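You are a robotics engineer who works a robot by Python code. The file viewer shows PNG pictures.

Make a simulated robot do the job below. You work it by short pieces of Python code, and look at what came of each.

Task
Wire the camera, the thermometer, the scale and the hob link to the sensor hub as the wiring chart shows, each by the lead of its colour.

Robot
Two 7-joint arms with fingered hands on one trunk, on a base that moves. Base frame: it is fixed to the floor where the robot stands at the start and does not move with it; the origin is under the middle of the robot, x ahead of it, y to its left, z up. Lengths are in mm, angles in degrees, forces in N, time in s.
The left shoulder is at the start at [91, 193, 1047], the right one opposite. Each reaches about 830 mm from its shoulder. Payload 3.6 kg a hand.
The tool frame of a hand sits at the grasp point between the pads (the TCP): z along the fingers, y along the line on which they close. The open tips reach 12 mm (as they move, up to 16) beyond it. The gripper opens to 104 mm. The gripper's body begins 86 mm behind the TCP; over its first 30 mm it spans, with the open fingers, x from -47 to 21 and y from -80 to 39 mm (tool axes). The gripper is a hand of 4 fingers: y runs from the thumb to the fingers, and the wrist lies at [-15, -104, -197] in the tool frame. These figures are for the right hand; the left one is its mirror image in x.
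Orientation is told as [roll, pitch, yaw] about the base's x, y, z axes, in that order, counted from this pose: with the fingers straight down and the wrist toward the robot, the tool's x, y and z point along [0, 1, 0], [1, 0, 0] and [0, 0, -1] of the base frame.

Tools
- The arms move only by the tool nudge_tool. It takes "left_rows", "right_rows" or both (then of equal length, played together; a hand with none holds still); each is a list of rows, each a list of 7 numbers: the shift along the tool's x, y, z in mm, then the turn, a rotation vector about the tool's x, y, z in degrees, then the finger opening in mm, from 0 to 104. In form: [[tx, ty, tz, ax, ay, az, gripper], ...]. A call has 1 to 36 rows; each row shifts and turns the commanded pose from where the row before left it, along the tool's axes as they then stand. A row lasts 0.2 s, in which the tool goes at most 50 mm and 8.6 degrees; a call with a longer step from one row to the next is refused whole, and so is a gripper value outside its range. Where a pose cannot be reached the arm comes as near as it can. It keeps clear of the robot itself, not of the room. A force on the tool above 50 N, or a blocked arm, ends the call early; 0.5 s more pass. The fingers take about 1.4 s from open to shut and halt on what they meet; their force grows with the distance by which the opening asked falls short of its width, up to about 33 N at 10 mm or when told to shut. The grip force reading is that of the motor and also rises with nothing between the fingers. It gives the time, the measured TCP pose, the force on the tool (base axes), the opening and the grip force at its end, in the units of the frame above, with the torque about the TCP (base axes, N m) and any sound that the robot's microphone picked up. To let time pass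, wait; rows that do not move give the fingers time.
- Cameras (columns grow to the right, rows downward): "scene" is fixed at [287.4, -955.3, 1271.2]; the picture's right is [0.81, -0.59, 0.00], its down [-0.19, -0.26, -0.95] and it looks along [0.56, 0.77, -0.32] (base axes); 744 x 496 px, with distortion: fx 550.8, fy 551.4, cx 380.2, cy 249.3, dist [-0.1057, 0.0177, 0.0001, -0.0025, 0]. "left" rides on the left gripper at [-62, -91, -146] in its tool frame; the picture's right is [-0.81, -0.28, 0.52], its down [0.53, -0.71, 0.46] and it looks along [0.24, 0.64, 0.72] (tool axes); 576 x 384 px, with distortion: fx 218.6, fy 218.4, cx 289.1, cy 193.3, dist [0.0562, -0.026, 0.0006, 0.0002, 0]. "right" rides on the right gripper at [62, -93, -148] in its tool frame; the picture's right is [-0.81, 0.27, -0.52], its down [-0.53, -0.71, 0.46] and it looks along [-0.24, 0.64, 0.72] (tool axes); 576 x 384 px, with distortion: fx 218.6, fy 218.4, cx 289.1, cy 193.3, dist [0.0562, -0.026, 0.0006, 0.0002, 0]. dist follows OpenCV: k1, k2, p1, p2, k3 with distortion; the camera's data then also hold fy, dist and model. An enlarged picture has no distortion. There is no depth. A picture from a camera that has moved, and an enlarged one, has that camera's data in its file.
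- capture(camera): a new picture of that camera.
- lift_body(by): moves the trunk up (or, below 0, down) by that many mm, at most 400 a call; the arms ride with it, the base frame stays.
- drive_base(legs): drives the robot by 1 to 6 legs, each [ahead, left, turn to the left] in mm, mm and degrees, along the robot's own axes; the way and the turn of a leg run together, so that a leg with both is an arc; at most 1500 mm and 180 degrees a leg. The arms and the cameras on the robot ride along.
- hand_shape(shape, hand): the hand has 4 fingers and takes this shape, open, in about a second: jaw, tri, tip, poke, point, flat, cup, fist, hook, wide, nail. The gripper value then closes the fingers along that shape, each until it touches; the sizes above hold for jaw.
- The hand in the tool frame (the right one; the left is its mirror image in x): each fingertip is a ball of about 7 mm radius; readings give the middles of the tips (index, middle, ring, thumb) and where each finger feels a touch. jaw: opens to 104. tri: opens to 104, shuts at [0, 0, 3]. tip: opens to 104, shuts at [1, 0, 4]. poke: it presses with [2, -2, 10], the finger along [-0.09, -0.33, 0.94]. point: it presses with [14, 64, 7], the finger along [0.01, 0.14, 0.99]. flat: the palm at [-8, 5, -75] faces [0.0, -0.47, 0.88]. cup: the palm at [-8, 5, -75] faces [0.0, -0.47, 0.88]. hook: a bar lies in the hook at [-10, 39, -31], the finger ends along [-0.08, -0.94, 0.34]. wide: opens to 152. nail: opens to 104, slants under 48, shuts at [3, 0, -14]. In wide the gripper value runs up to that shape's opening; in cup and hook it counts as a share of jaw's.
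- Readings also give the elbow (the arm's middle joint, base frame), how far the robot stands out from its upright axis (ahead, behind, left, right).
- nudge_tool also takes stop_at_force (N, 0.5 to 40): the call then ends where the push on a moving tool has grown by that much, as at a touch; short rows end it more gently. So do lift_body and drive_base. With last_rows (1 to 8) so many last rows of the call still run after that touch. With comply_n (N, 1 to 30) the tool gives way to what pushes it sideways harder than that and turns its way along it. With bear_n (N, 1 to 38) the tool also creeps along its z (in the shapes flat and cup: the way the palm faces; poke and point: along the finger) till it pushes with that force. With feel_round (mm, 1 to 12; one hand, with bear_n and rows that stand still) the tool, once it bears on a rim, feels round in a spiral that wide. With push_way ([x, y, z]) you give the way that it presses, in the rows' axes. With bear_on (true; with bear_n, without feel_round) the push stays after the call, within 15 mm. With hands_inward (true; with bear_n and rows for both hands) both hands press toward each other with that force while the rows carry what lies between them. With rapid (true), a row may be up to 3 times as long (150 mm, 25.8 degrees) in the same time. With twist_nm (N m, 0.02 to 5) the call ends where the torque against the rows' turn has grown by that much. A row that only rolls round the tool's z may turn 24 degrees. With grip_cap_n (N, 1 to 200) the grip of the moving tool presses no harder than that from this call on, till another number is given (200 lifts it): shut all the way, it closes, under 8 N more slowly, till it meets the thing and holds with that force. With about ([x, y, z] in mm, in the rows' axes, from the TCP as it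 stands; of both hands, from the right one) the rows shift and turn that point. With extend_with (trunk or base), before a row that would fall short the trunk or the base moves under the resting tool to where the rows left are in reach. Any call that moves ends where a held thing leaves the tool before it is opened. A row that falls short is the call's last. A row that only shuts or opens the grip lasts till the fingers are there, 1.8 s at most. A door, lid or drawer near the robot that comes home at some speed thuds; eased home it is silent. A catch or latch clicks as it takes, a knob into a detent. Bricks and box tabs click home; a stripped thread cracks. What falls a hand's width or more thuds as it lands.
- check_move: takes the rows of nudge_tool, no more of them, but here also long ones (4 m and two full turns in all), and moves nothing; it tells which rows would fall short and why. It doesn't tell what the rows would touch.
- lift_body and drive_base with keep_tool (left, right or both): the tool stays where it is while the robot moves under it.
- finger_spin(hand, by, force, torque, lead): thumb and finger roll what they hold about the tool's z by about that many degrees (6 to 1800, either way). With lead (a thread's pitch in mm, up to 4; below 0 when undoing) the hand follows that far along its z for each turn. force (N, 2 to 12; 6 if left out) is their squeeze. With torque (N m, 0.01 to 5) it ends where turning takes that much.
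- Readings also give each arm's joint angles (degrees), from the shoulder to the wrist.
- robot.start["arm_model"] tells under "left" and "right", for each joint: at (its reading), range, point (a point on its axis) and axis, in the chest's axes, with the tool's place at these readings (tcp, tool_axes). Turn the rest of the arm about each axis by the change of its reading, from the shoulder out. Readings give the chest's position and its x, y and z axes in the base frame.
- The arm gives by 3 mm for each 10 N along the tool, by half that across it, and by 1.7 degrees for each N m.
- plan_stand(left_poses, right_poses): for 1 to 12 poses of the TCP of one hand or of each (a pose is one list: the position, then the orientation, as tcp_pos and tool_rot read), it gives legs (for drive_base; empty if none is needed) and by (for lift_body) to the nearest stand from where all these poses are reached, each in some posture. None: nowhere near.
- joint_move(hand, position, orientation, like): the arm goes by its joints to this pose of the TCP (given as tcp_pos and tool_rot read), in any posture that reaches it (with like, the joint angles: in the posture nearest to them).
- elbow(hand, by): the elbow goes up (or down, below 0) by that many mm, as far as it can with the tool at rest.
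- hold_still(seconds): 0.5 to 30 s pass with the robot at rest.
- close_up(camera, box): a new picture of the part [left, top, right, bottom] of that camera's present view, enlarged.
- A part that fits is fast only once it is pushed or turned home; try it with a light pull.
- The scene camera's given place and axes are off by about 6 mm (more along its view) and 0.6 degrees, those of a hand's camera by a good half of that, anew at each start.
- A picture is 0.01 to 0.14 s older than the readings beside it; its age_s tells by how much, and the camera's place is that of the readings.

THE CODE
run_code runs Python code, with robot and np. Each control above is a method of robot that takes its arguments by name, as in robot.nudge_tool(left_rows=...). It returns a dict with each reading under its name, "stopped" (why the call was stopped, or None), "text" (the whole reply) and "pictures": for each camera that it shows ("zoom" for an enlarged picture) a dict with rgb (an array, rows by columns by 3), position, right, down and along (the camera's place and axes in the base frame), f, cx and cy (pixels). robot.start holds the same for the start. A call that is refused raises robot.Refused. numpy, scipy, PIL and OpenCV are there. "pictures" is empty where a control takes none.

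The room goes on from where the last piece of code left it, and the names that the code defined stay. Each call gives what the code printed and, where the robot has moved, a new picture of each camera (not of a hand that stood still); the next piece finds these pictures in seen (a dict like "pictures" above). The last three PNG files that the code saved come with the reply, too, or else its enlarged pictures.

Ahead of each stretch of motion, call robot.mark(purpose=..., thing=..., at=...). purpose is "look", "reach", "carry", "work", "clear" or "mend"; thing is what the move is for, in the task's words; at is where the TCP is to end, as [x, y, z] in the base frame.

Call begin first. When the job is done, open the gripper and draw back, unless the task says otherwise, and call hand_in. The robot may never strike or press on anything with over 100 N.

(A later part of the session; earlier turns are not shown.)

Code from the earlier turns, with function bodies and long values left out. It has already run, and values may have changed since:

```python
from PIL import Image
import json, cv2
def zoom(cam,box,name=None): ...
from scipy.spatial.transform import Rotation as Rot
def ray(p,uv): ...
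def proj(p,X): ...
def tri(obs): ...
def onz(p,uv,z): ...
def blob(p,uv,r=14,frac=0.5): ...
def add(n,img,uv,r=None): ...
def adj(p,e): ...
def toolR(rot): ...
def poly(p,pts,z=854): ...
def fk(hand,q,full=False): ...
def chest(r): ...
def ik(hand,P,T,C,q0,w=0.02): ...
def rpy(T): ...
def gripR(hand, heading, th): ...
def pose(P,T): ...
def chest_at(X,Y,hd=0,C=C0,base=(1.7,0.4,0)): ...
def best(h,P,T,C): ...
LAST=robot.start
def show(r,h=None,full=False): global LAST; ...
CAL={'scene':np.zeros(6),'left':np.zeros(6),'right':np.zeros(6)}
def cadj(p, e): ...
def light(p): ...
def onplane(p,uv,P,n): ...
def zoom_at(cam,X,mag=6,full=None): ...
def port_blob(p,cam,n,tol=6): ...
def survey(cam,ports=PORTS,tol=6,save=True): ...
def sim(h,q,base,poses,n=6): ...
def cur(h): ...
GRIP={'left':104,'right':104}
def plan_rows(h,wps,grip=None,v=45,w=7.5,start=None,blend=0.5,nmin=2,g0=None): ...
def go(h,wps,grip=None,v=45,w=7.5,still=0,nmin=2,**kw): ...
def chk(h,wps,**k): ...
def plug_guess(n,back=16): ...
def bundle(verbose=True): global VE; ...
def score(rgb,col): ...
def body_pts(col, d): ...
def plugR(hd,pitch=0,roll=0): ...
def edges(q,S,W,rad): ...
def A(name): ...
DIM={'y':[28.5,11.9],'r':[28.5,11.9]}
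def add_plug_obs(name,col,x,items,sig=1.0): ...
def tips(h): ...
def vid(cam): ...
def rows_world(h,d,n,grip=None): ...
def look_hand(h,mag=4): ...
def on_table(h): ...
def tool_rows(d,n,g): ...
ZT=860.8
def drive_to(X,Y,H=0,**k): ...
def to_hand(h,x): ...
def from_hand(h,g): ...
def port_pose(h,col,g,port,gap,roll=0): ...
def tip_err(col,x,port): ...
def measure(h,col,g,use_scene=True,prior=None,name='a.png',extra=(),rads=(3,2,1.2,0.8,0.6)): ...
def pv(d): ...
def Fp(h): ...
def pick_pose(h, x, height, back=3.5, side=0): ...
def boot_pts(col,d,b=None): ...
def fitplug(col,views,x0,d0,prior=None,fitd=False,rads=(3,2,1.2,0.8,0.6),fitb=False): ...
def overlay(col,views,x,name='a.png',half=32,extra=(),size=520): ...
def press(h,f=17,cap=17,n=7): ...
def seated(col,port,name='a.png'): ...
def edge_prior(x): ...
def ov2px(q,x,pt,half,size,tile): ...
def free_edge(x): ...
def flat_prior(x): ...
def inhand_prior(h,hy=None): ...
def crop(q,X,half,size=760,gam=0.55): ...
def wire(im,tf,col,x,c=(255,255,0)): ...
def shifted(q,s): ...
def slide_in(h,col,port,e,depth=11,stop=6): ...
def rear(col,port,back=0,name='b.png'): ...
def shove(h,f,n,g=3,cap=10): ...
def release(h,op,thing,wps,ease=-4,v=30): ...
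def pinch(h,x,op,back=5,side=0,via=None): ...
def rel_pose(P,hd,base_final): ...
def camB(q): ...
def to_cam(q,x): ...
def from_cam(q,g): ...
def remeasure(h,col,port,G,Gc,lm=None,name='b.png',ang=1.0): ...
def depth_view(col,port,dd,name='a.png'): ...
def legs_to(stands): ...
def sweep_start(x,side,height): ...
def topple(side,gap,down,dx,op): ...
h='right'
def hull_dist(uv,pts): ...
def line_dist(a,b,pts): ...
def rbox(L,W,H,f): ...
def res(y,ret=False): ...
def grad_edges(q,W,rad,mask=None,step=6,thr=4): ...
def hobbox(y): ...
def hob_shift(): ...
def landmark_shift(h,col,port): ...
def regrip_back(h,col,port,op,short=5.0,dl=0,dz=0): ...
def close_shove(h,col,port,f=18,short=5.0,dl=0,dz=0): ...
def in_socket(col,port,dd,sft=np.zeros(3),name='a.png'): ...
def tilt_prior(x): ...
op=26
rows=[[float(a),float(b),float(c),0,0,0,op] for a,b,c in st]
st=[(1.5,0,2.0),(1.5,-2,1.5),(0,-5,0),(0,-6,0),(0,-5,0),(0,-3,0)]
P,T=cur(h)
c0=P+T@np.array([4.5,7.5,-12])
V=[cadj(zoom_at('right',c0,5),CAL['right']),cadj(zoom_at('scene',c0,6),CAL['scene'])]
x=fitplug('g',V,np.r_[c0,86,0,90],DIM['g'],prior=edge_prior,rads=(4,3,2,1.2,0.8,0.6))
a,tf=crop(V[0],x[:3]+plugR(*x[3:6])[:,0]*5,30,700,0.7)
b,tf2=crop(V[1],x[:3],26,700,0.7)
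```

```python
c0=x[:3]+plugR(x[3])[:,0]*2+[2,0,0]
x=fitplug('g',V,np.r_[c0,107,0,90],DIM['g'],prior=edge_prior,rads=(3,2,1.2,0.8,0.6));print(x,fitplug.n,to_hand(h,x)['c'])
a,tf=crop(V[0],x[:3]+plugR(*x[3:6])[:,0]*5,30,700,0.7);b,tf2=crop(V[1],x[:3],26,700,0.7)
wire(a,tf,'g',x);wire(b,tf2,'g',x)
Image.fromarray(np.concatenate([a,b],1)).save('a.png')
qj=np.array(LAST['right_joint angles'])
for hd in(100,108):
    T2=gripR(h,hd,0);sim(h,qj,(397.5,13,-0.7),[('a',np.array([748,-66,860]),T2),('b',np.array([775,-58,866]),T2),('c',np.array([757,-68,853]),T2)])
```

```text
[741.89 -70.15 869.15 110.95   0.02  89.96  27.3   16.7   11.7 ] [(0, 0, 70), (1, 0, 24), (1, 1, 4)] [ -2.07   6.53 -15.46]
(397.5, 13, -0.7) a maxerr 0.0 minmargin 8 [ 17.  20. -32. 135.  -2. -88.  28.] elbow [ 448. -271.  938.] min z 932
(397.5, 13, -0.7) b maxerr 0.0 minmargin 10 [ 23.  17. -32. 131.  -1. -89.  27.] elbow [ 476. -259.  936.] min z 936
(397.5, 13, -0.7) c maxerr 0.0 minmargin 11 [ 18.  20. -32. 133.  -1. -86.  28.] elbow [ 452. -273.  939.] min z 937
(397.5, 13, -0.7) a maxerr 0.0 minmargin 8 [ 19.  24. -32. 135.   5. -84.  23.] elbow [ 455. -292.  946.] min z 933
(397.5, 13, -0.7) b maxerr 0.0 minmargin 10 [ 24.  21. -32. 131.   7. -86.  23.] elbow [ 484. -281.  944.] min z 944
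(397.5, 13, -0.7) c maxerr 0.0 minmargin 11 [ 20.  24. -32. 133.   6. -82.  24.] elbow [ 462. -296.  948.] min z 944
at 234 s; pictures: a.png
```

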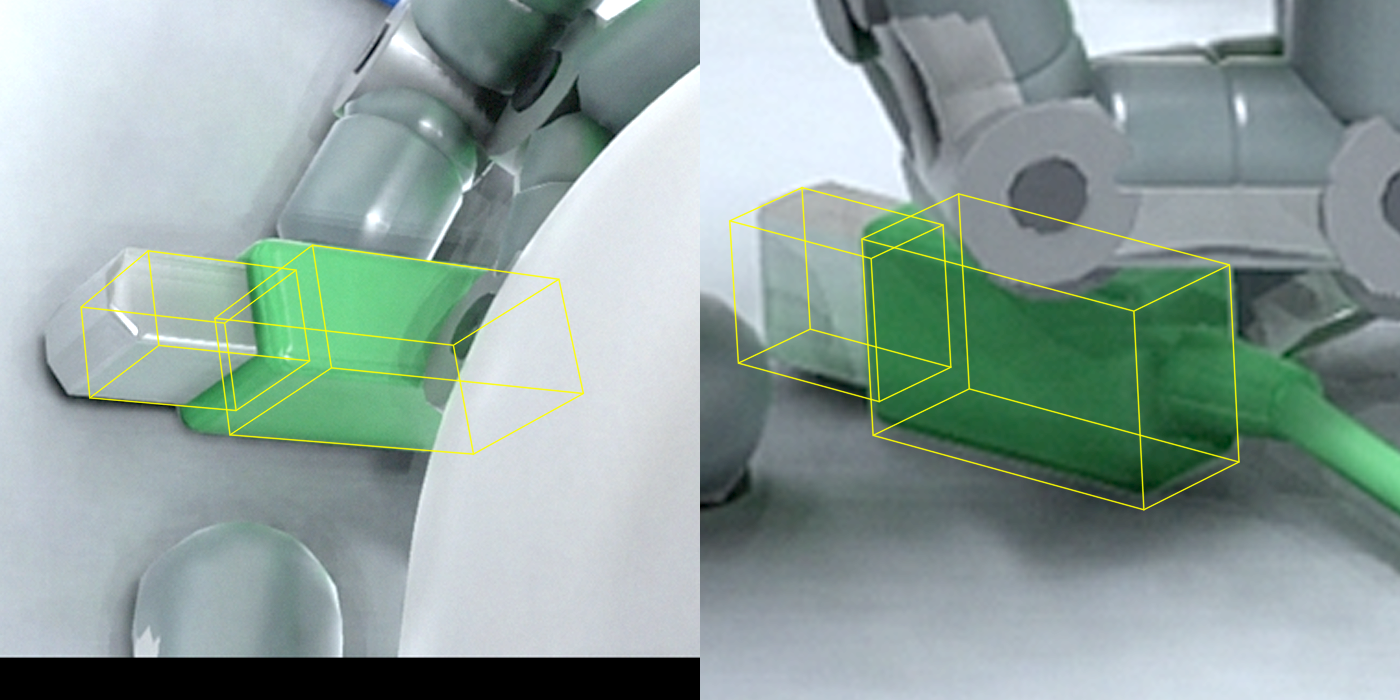

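```python
xe=np.r_[741.3,-65.9,869.15,105,0,90,DIM['g']]
Ps,Ts=sweep_start(xe,1,-0.8);P,T=cur(h)
robot.mark(purpose='work',thing='green lead',at=[float(v) for v in Ps+Ts[:,1]*28+[0,0,8]])
rows=plan_rows(h,[(P+T@np.array([0,2,-4.5]),gripR(h,86,0)),(Ps,Ts)],grip=26,v=8,w=6)
rows+=tool_rows([0,2.8,0],1,op)+tool_rows([0,12,-7.5],3,op)+tool_rows([0,7,0.5],2,op)+tool_rows([0,4,2.6],2,op)+[[0,0,0,0,0,0,op]]+tool_rows([0,0,-6],2,op)+[[0,0,0,0,0,0,op]]
show(robot.nudge_tool(right_rows=rows),'right')
P,T=cur(h);c0=P+T@np.array([2.5,-18,1.5]);c0[2]=ZT+5.9
V=[cadj(zoom_at('right',c0,5),CAL['right']),cadj(zoom_at('scene',c0,6),CAL['scene'])]
x=fitplug('g',V,np.r_[c0,104,0,0],DIM['g'],prior=flat_prior,rads=(6,4,3,2,1.2,0.8,0.6));print(x,fitplug.n,to_hand(h,x)['c'])
a,tf=crop(V[0],x[:3]+plugR(*x[3:6])[:,0]*5,30,700,0.7);b,tf2=crop(V[1],x[:3],26,700,0.7)
wire(a,tf,'g',x);wire(b,tf2,'g',x)
Image.fromarray(np.concatenate([a,b],1)).save('a.png')
```

```text
t 237.5 stopped None base [397.5, 13.0, -0.7]
right tcp [770.7, -60.4, 870.7] rot [-0.2, 0.0, 14.8] F [0.0, 0.7, -0.7] T [0.04, -0.02, -0.02] w 26.0 gf 0.0
  q [22.9, 20.0, -31.2, 133.2, 4.4, -88.6, 23.7] elbow [477.8, -272.2, 938.4] tips [[1.7, 20.2, -13.8], [-7.6, -4.3, -47.6], [-24.6, -6.9, -54.3], [2.3, -21.0, -15.4]]
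  | right joints allow a turn about the tool's z of: [70.0, -250.0]
[759.19 -68.07 867.   115.6   -0.05  -0.    27.3   16.7   11.7 ] [(0, 0, 48), (1, 0, 16)] [ -4.47 -13.09   3.72]
at 238 s; pictures: scene, right, a.png
```

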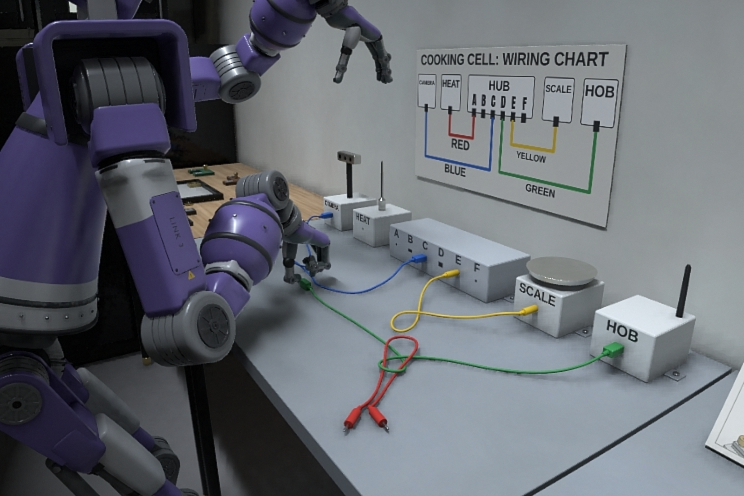

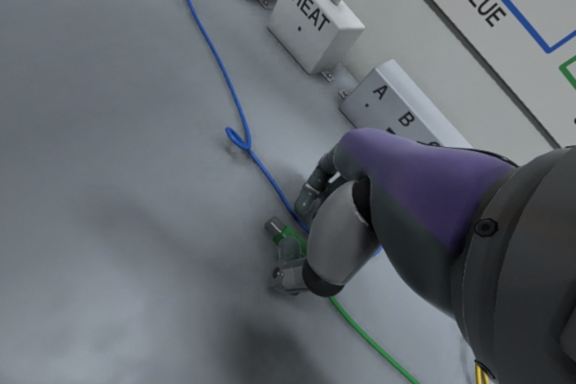

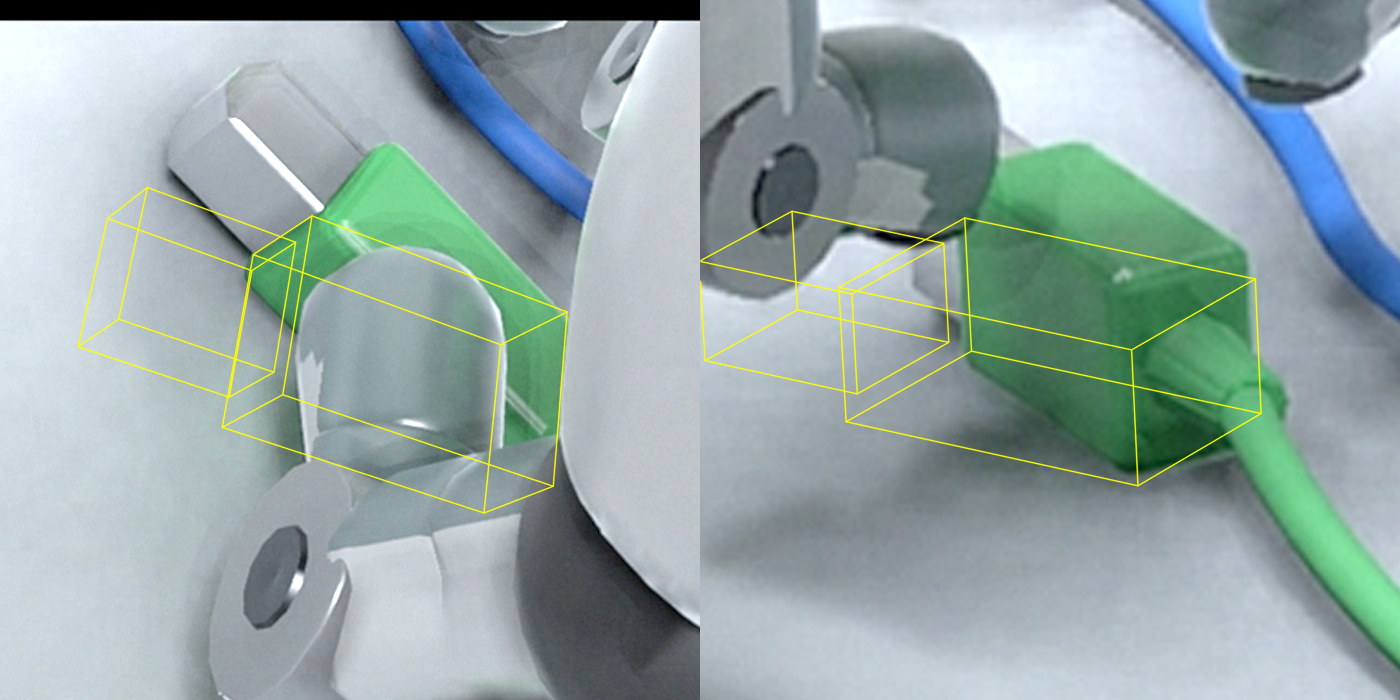

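```python
c0=onz(V[1],proj(V[1],x[:3]+[3,0,0])+[0,0],ZT+8.35)
best=None
for dy in(-6,0,6):
    xx=fitplug('g',V,np.r_[765.5,-62+dy,ZT+8.35,86,0,90],DIM['g'],prior=edge_prior,rads=(4,3,2,1.2,0.8,0.6));n=sum(k[2] for k in fitplug.n);print(xx[:6],fitplug.n)
    if best is None or n>best[0]: best=(n,xx)
x=best[1];print(to_hand(h,x)['c'])
a,tf=crop(V[0],x[:3]+plugR(*x[3:6])[:,0]*5,30,700,0.7);b,tf2=crop(V[1],x[:3],26,700,0.7)
wire(a,tf,'g',x);wire(b,tf2,'g',x)
Image.fromarray(np.concatenate([a,b],1)).save('a.png')
def topview(name,X0,X1,Y0,Y1,z=None,k=2.0,marks=()):
    q=cadj(robot.capture(camera='scene')['pictures']['scene'],CAL['scene']);z=z or ZT+2
    xs=np.arange(X1,X0,-1/k);ys=np.arange(Y1,Y0,-1/k);YY,XX=np.meshgrid(ys,xs)
    uv=proj(q,np.stack([XX.ravel(),YY.ravel(),np.full(XX.size,z)],1)).reshape(*XX.shape,2).astype(np.float32)
    im=cv2.remap(q['rgb'],uv[...,0],uv[...,1],cv2.INTER_CUBIC)
    for X in range(int(np.ceil(X0/50))*50,X1,50): cv2.line(im,(0,int((X1-X)*k)),(im.shape[1],int((X1-X)*k)),(255,255,255),1);cv2.putText(im,str(X),(2,int((X1-X)*k)-2),0,0.45,(255,255,0))
    for Y in range(int(np.ceil(Y0/50))*50,Y1,50): cv2.line(im,(int((Y1-Y)*k),0),(int((Y1-Y)*k),im.shape[0]),(255,255,255),1);cv2.putText(im,str(Y),(int((Y1-Y)*k)+2,12),0,0.45,(255,255,0))
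    Image.fromarray(im).save(name)
topview('top.png',550,1020,-620,50)
```

```text
[763.55 -67.55 869.15  90.74  -0.06  89.94] [(0, 0, 60), (1, 0, 47), (1, 1, 6)]
[763.56 -67.51 869.14  90.77  -0.06  89.94] [(0, 0, 60), (1, 0, 48), (1, 1, 6)]
[763.37 -57.64 869.15  87.77  -0.01  89.9 ] [(0, 0, 51), (0, 1, 10), (1, 0, 5)]
[-5.05 -8.72  1.57]
at 238 s; pictures: a.png, top.png
```

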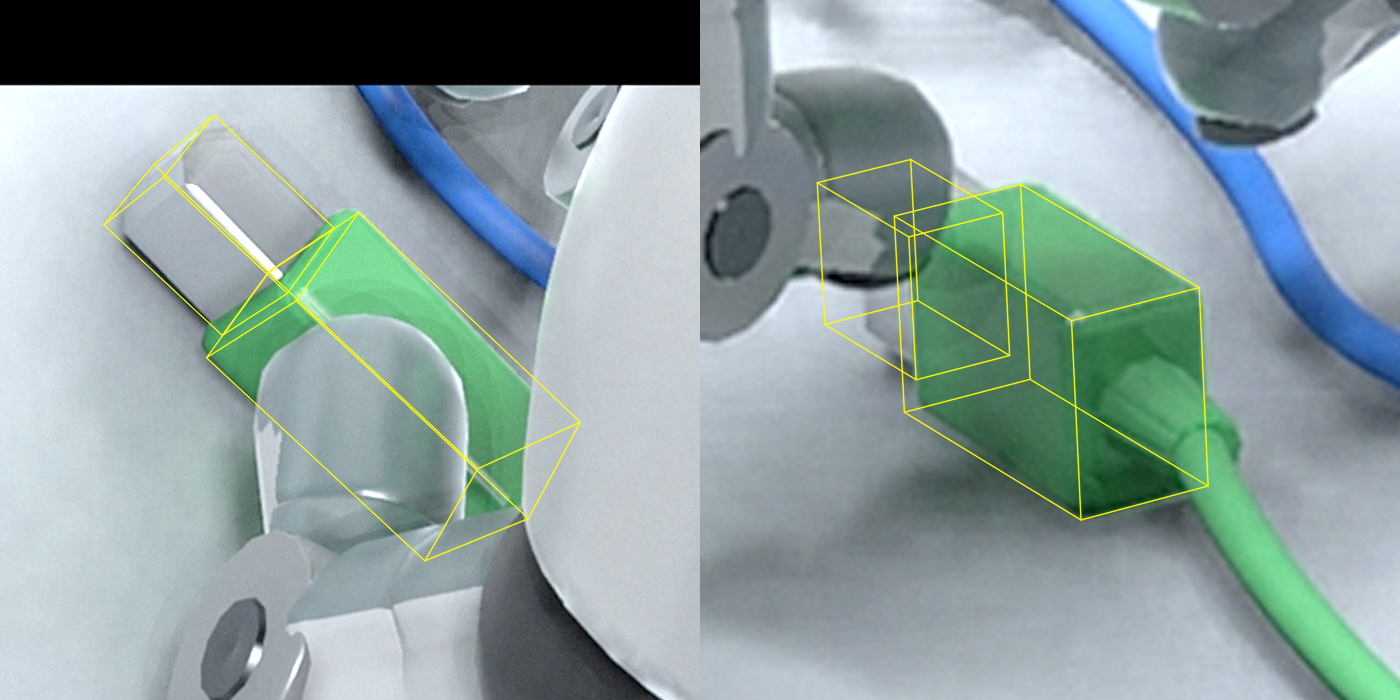

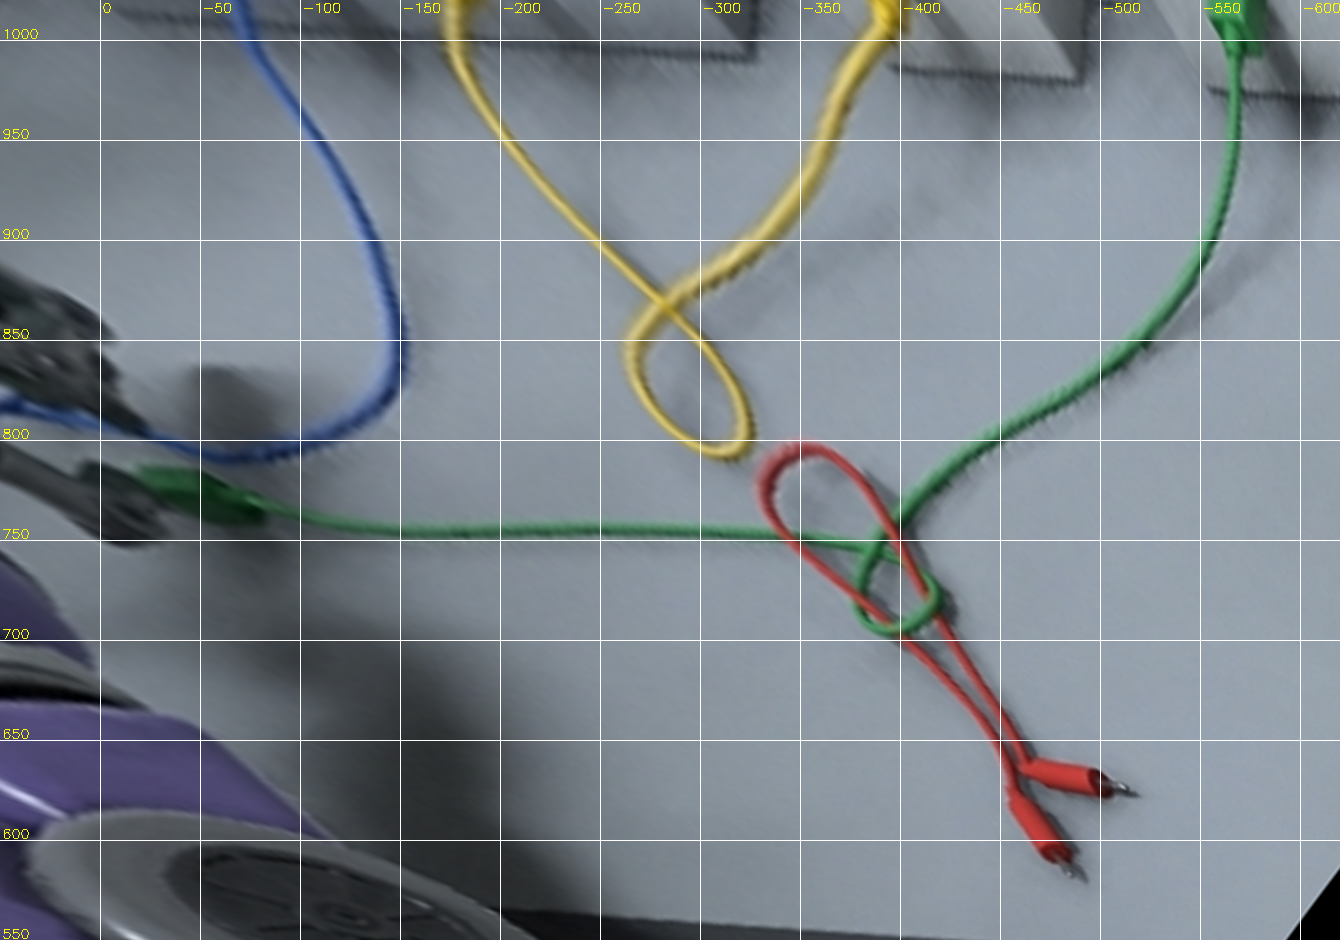

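```python
C=np.array([763.8,-67.3,869.15]);T1=gripR(h,89,0);P1=C-T1[:,0]*2.5+T1[:,1]*1.0;P1[2]=859.0
robot.mark(purpose='mend',thing='green lead',at=[float(v) for v in P1])
rows=plan_rows(h,[(P1+[0,0,8],gripR(h,93,0)),(P1,T1)],grip=26,v=9,w=6)+[[0,0,0,0,0,0,0]]*2;GRIP[h]=0
show(robot.nudge_tool(right_rows=rows,grip_cap_n=6),h)
assert LAST['right_grip_force']>3 and 6<LAST['right_width']<14
P,T=cur(h)
V=[cadj(zoom_at('right',C,5),CAL['right']),cadj(zoom_at('scene',C,6),CAL['scene'])]
x=fitplug('g',V,np.r_[C,89,0,90],DIM['g'],prior=edge_prior,rads=(3,2,1.2,0.8,0.6));print(x,fitplug.n,to_hand(h,x)['c'])
a,tf=crop(V[0],x[:3]+plugR(*x[3:6])[:,0]*5,30,700,0.7);b,tf2=crop(V[1],x[:3],26,700,0.7)
wire(a,tf,'g',x);wire(b,tf2,'g',x)
Image.fromarray(np.concatenate([a,b],1)).save('a.png')
```

```text
t 240.6 stopped None base [397.5, 13.0, -0.7]
right tcp [764.8, -69.3, 858.1] rot [0.2, 0.0, -0.7] F [-0.1, 0.1, -0.1] T [-0.01, -0.03, 0.05] w 6.9 gf 6.0
  q [19.3, 15.9, -32.6, 132.8, -9.2, -91.7, 34.6] elbow [458.7, -247.9, 929.6] tips [[3.2, 9.7, -12.4], [-8.5, -3.9, -54.3], [-25.2, -7.2, -62.5], [2.7, -12.4, -15.6]]
  | left_mean force: [0.18, 0.11, 0.15]
  | right_mean force: [-0.26, 0.05, -0.19]
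  | right_touch: [[2.7, 3.8, -10.5], -, -, [2.3, -8.3, -13.1]]
  | right joints allow a turn about the tool's z of: [50.0, -270.0]
[763.08 -66.62 869.14  89.94   0.1   90.1   27.3   16.7   11.7 ] [(0, 0, 83), (1, 0, 43), (1, 1, 6)] [  2.7   -1.75 -11.03]
at 241 s; pictures: scene, right, a.png
```

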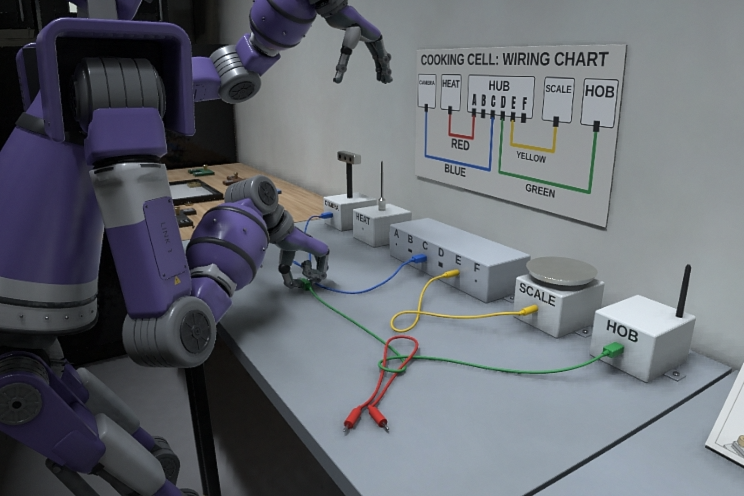

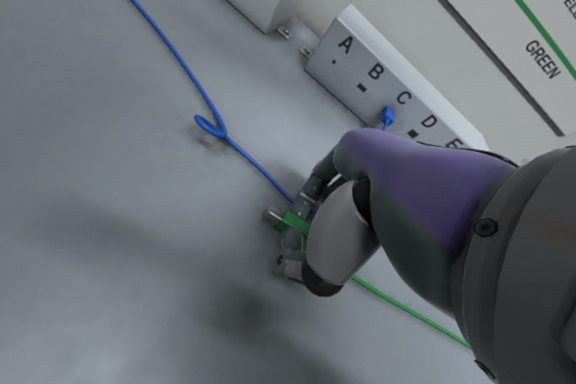

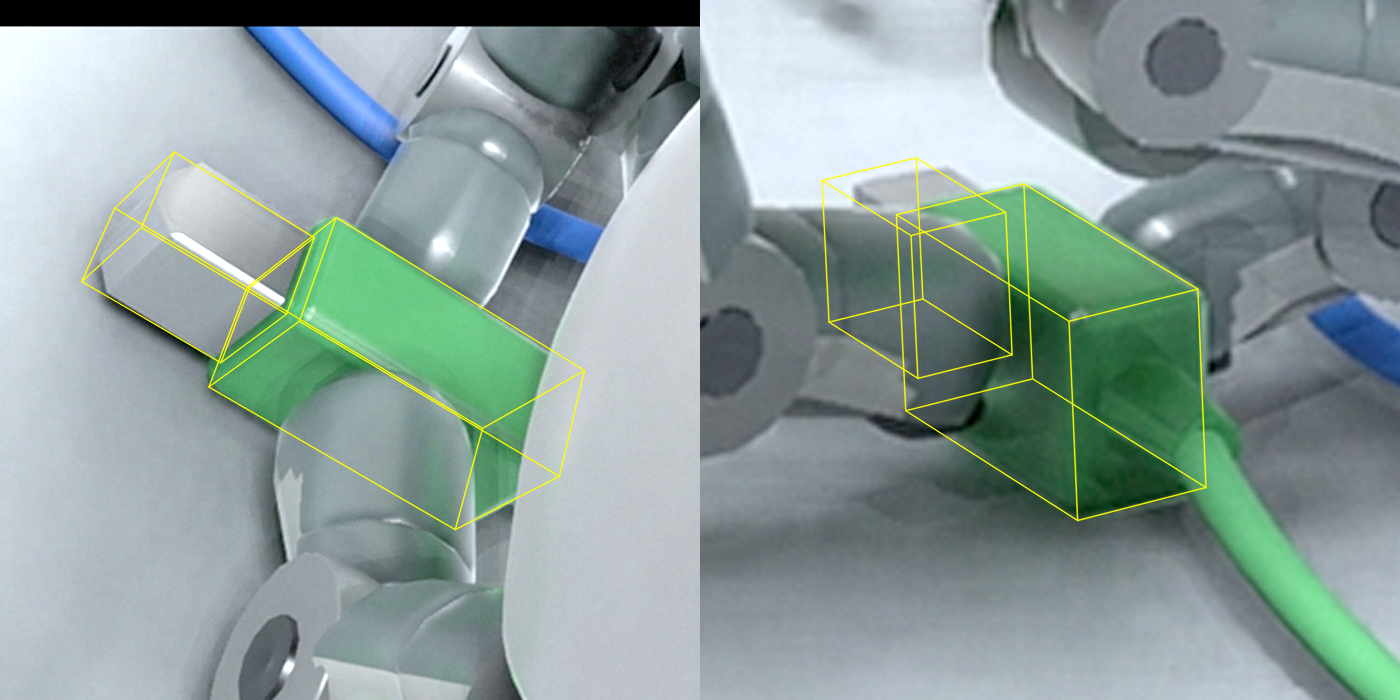

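```python
ce=np.array([2.7,-1.75,-11.0]);P,T=cur(h)
hd=76;Tl=gripR(h,hd,0);Tr=plugR(hd,0,12)@plugR(hd).T@Tl
C2=np.array([753,-160,ZT+11.2]);P2=C2-Tr@ce
robot.mark(purpose='mend',thing='green lead',at=[float(v) for v in P2])
go(h,[(P+[-1,-8,12],T),(P2+[0,12,12],Tr),(P2,Tr)],v=22,still=1,grip_cap_n=7)
V=[cadj(zoom_at('right',C2,5),CAL['right']),cadj(zoom_at('scene',C2,6),CAL['scene'])]
x=fitplug('g',V,np.r_[C2,hd,0,102],DIM['g'],prior=lambda x:[(x[5]-102)/4],rads=(3,2,1.2,0.8,0.6));print(x,fitplug.n,to_hand(h,x)['c'])
a,tf=crop(V[0],x[:3]+plugR(*x[3:6])[:,0]*5,30,700,0.7);b,tf2=crop(V[1],x[:3],34,700,0.7)
wire(a,tf,'g',x);wire(b,tf2,'g',x)
Image.fromarray(np.concatenate([a,b],1)).save('a.png')
```

```text
t 242.2 stopped None base [397.5, 13.0, -0.7]
right tcp [750.8, -163.2, 860.1] rot [0.0, 12.1, -14.1] F [-0.3, -0.7, -0.5] T [-0.01, 0.03, 0.01] w 6.3 gf 6.8
  q [18.5, 18.4, -14.4, 133.8, 3.9, -104.4, 34.4] elbow [458.0, -269.5, 937.7] tips [[3.2, 9.7, -12.4], [-8.9, -2.8, -59.5], [-26.1, -3.4, -66.8], [2.7, -12.4, -15.6]]
  | right_touch: [[2.2, 4.5, -10.4], -, -, [1.8, -8.0, -12.6]]
  | right joints allow a turn about the tool's z of: [40.0, -250.0]
[ 751.16 -160.94  871.11   77.38    0.54  101.78   27.3    16.7    11.7 ] [(0, 0, 82), (1, 0, 45), (1, 1, 5)] [  2.28  -2.5  -10.72]
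at 242 s; pictures: scene, right, a.png
```

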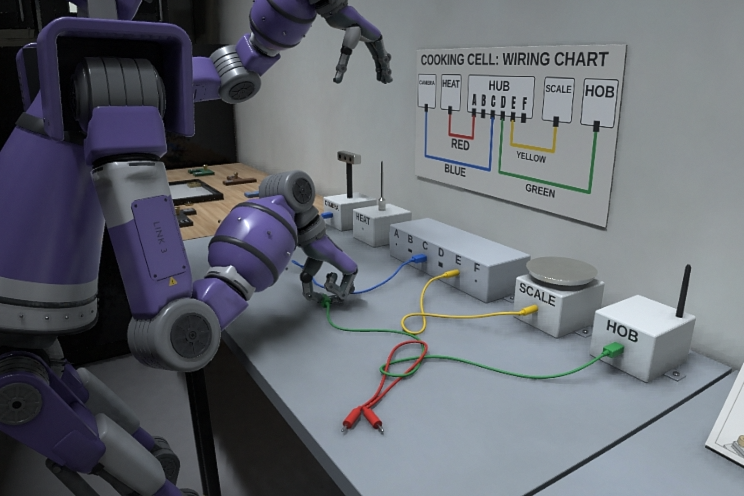

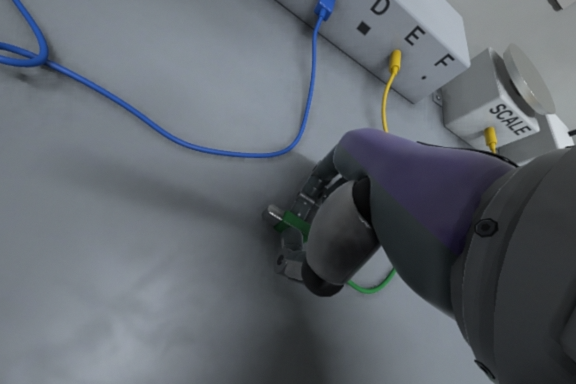

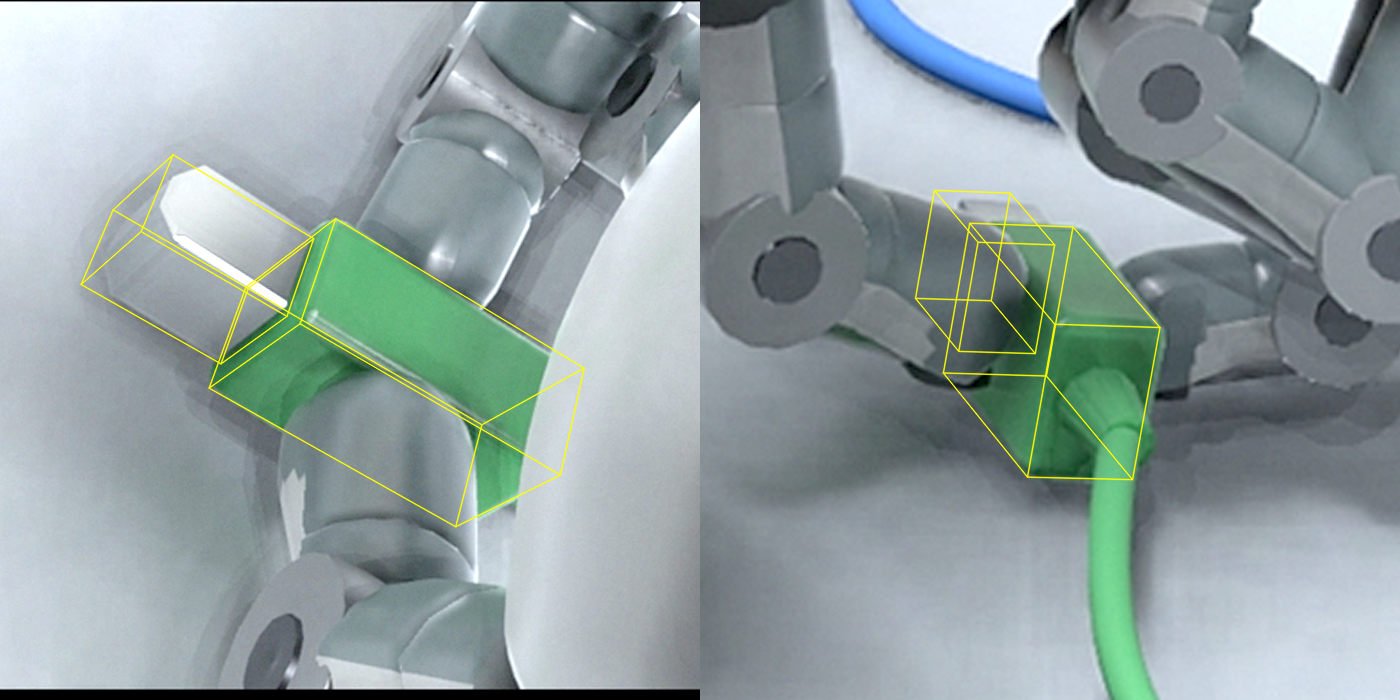

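```python
P,T=cur(h);rt=Tl[:,1];up=np.array([0,0,1.])
def Troll(r): return plugR(hd,0,r)@plugR(hd).T@Tl
seq=[(2.0,-0.3,12,14),(7,1.0,9,20),(13,3.0,5,28),(17,5.0,2,28),(19.5,6.5,0,28),(19.5,6.5,0,28)]
robot.mark(purpose='mend',thing='green lead',at=[float(v) for v in P+rt*19.5+up*6.5])
rows=[];pp,tt=P,T
for l,u,r_,g_ in seq:
    p=P+rt*l+up*u;t=Troll(r_);rows.append([float(a) for a in list(tt.T@(p-pp))+list(np.degrees(Rot.from_matrix(tt.T@t).as_rotvec()))+[g_]]);pp,tt=p,t
show(robot.nudge_tool(right_rows=rows),h);GRIP[h]=28
c0=x[:3]+rt*10;c0[2]=ZT+5.85
V=[cadj(zoom_at('right',c0,5),CAL['right']),cadj(zoom_at('scene',c0,6),CAL['scene'])]
x=fitplug('g',V,np.r_[c0,hd,0,0],DIM['g'],prior=flat_prior,rads=(6,4,3,2,1.2,0.8,0.6));print(x,fitplug.n,to_hand(h,x)['c'])
a,tf=crop(V[0],x[:3]+plugR(*x[3:6])[:,0]*5,30,700,0.7);b,tf2=crop(V[1],x[:3],34,700,0.7)
wire(a,tf,'g',x);wire(b,tf2,'g',x)
Image.fromarray(np.concatenate([a,b],1)).save('a.png')
```

```text
t 244.0 stopped None base [397.5, 13.0, -0.7]
right tcp [770.4, -165.5, 866.9] rot [0.1, 0.0, -14.1] F [-1.0, 0.5, 0.2] T [-0.01, -0.02, 0.01] w 28.7 gf 0.1
  q [14.0, 20.2, -16.6, 136.3, -4.7, -92.6, 36.4] elbow [434.5, -277.1, 937.1] tips [[2.0, 20.5, -13.7], [-8.9, -3.7, -47.0], [-24.6, -7.2, -56.3], [1.7, -22.1, -15.0]]
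  | right joints allow a turn about the tool's z of: [70.0, -270.0]
[ 764.38 -161.28  866.48   57.93   -0.01   -0.     27.3    16.7    11.7 ] [(0, 0, 72), (0, 1, 24), (1, 0, 4)] [ 2.62 -6.87  0.42]
at 245 s; pictures: scene, right, a.png
```

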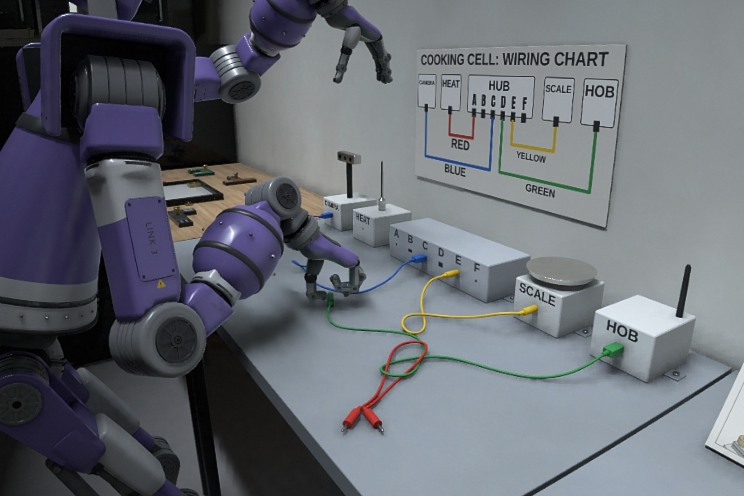

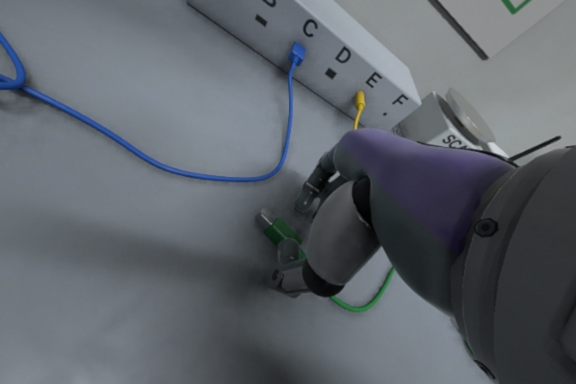

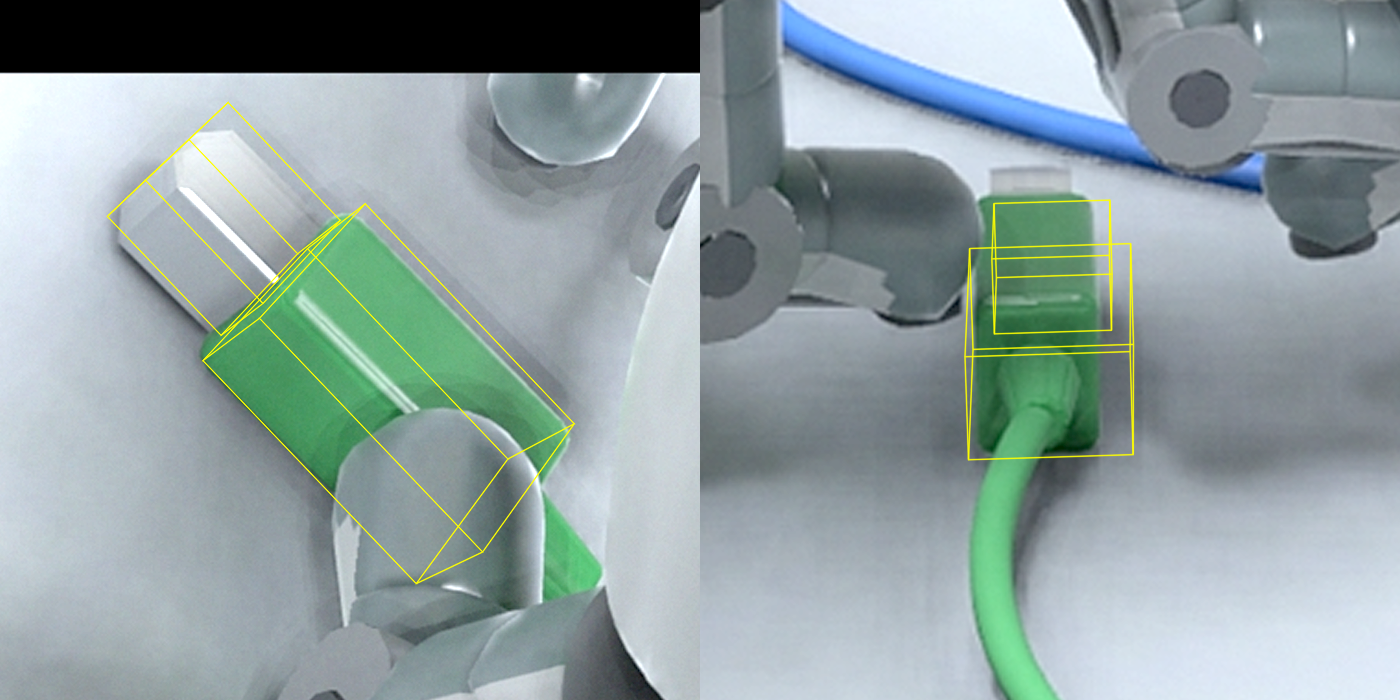

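```python
x=fitplug('g',V,np.r_[763,-160.5,ZT+8.35,58,0,90],DIM['g'],prior=edge_prior,rads=(3,2,1.2,0.8,0.6));print(x,fitplug.n,to_hand(h,x)['c'])
a,tf=crop(V[0],x[:3]+plugR(*x[3:6])[:,0]*5,30,700,0.7);b,tf2=crop(V[1],x[:3],34,700,0.7)
wire(a,tf,'g',x);wire(b,tf2,'g',x)
tp=tips(h);print('tip heights',tp[:,2]-ZT)
for t_ in tp[[0,3]]:
    for im,t in((a,tf),(b,tf2)): cv2.drawMarker(im,tuple(int(v) for v in t(t_)[0]),(255,0,0),0,10)
Image.fromarray(np.concatenate([a,b],1)).save('a.png')
topview('top.png',550,1020,-620,50)
```

```text
[ 762.7  -159.23  869.12   59.56   -0.04   89.81   27.3    16.7    11.7 ] [(0, 0, 125), (0, 1, 25), (1, 0, 17)] [ 4.2  -8.99 -2.21]
tip heights [19.8  53.08 62.36 21.1 ]
at 245 s; pictures: a.png, top.png
```

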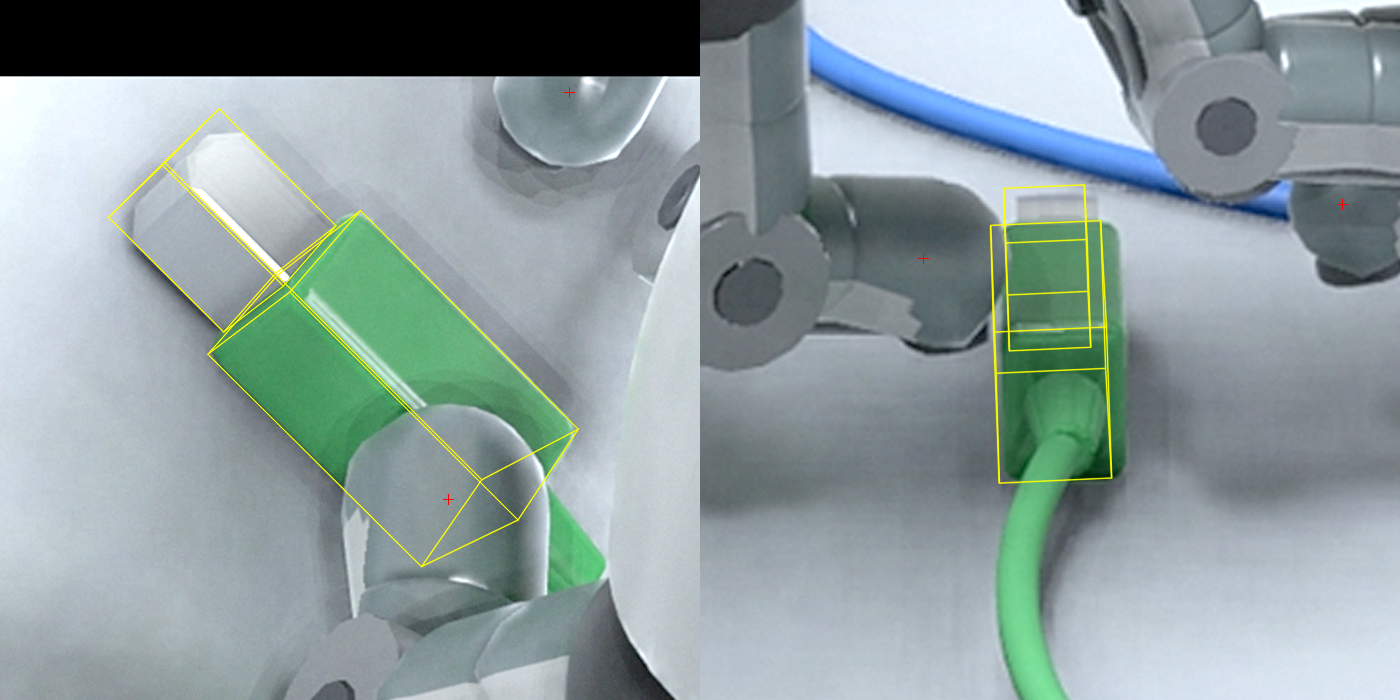

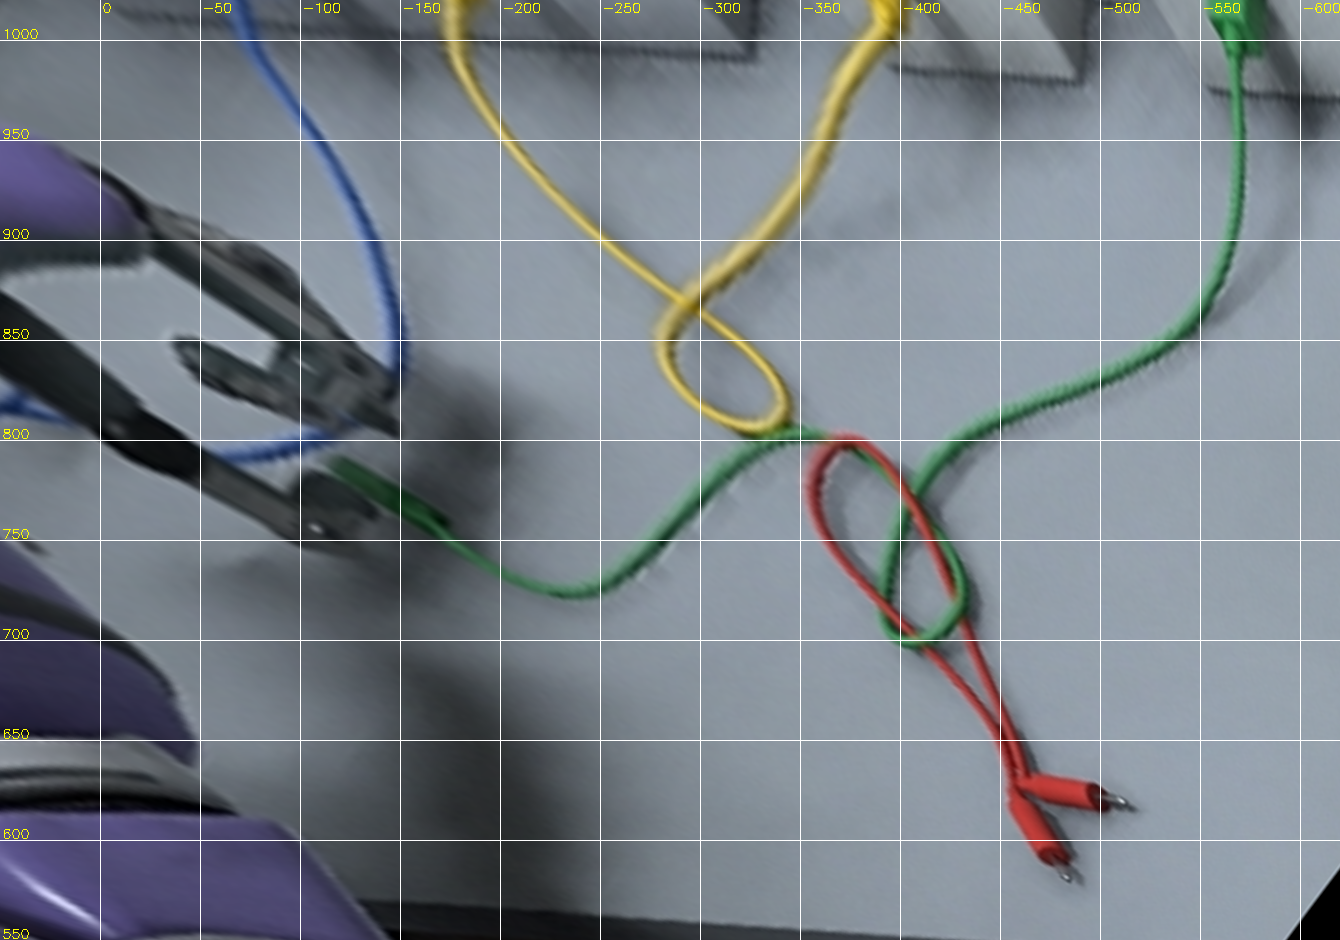

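```python
op=28;T1=gripR(h,59.5,0);C=x[:3].copy();P1=C-T1[:,0]*4.5+T1[:,1]*6.0;P1[2]=857.3;P,T=cur(h)
robot.mark(purpose='work',thing='green lead',at=[float(v) for v in P1+T1[:,1]*29+[0,0,10]])
rows=plan_rows(h,[(P1+[0,0,7],gripR(h,63,0)),(P1,T1)],grip=op,v=7,w=6,blend=0.3)
rows+=tool_rows([0,2.2,0],1,op)+tool_rows([0,2.0,-0.3],1,op)
pth=np.array([(0,0),(1.7,1.5),(3.4,3.0),(5.3,4.5),(7.3,5.8),(9.6,7),(12,8),(14.5,8.4),(17,8.4),(19.5,7.9),(22,7.0),(25,5.8)])
rows+=[[0,float(a),float(-b),0,0,0,op] for a,b in np.diff(pth,axis=0)]+[[0,0,0,0,0,0,op]]
show(robot.nudge_tool(right_rows=rows),h)
c0=C+T1[:,1]*14.2;c0[2]=ZT+5.85
V=[cadj(zoom_at('right',c0,5),CAL['right']),cadj(zoom_at('scene',c0,6),CAL['scene'])]
x=fitplug('g',V,np.r_[c0,59,0,0],DIM['g'],prior=flat_prior,rads=(6,4,3,2,1.2,0.8,0.6));print(x,fitplug.n,to_hand(h,x)['c'])
a,tf=crop(V[0],x[:3]+plugR(*x[3:6])[:,0]*5,30,700,0.7);b,tf2=crop(V[1],x[:3],34,700,0.7)
wire(a,tf,'g',x);wire(b,tf2,'g',x)
Image.fromarray(np.concatenate([a,b],1)).save('a.png')
```

```text
t 249.0 stopped None base [397.5, 13.0, -0.7]
right tcp [791.3, -184.0, 864.9] rot [-0.3, 0.0, -30.3] F [-0.1, -0.5, -0.1] T [0.03, 0.01, 0.02] w 28.7 gf 0.0
  q [18.4, 14.0, -16.4, 130.6, -15.1, -98.3, 44.2] elbow [457.7, -246.0, 928.5] tips [[2.0, 20.5, -13.7], [-8.9, -3.7, -47.0], [-25.4, -7.3, -55.2], [1.7, -22.1, -15.0]]
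  | right joints allow a turn about the tool's z of: [60.0, -270.0]
[ 775.26 -174.24  866.85   51.77   -0.04   -0.01   27.3    16.7    11.7 ] [(0, 0, 21), (1, 0, 2), (1, 1, 2)] [  0.33 -18.78  -1.96]
at 250 s; pictures: scene, right, a.png
```

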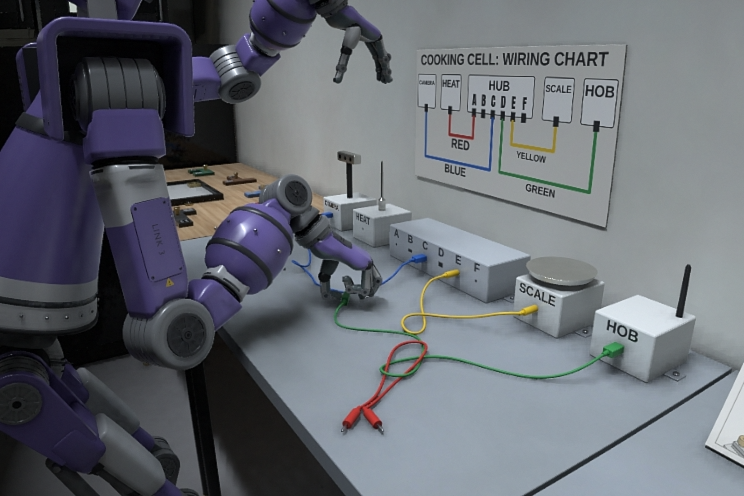

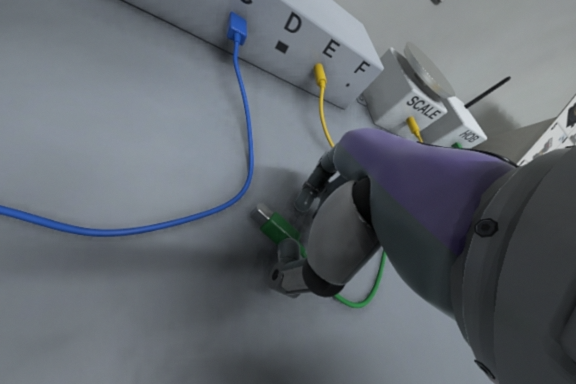

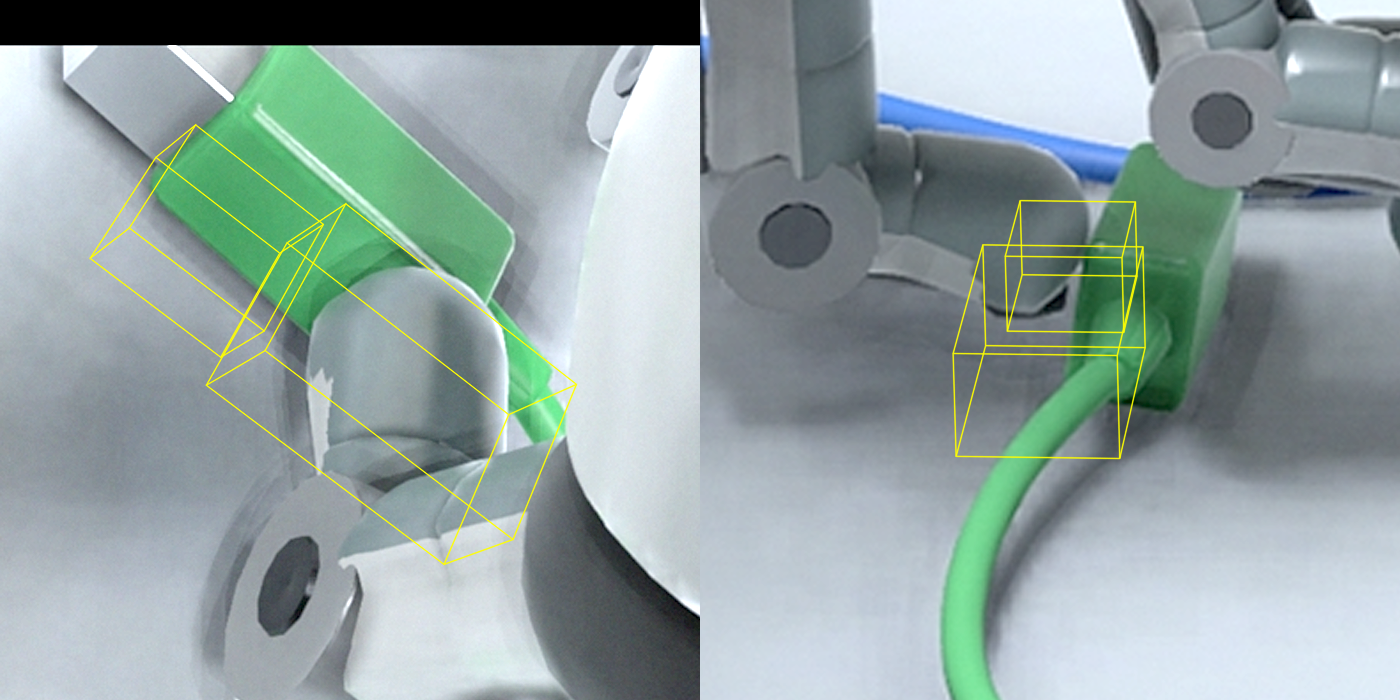

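```python
c0=np.array([785,-167,ZT+8.6])
V=[cadj(zoom_at('right',c0,5),CAL['right']),cadj(zoom_at('scene',c0,6),CAL['scene'])]
x=fitplug('g',V,np.r_[c0,44,0,96],DIM['g'],prior=lambda x:[(x[2]-ZT-8.7)/0.3,x[4]/1,(x[5]-96)/4],rads=(5,4,3,2,1.2,0.8,0.6));print(x,fitplug.n,to_hand(h,x)['c'])
a,tf=crop(V[0],x[:3]+plugR(*x[3:6])[:,0]*5,30,700,0.7);b,tf2=crop(V[1],x[:3],34,700,0.7)
wire(a,tf,'g',x);wire(b,tf2,'g',x)
Image.fromarray(np.concatenate([a,b],1)).save('a.png')
topview('top.png',550,1020,-620,50)
a=robot.close_up(camera='scene',box=[325,290,450,395])['pictures']['zoom']['rgb'];Image.fromarray(a).resize((1116,int(1116*a.shape[0]/a.shape[1])),Image.LANCZOS).save('s.png')
```

```text
[ 790.02 -169.53  868.49   47.09   -0.28   98.91   27.3    16.7    11.7 ] [(0, 0, 138), (0, 1, 24), (1, 0, 50)] [11.83 -8.4  -3.65]
at 254 s; pictures: a.png, top.png, s.png
```

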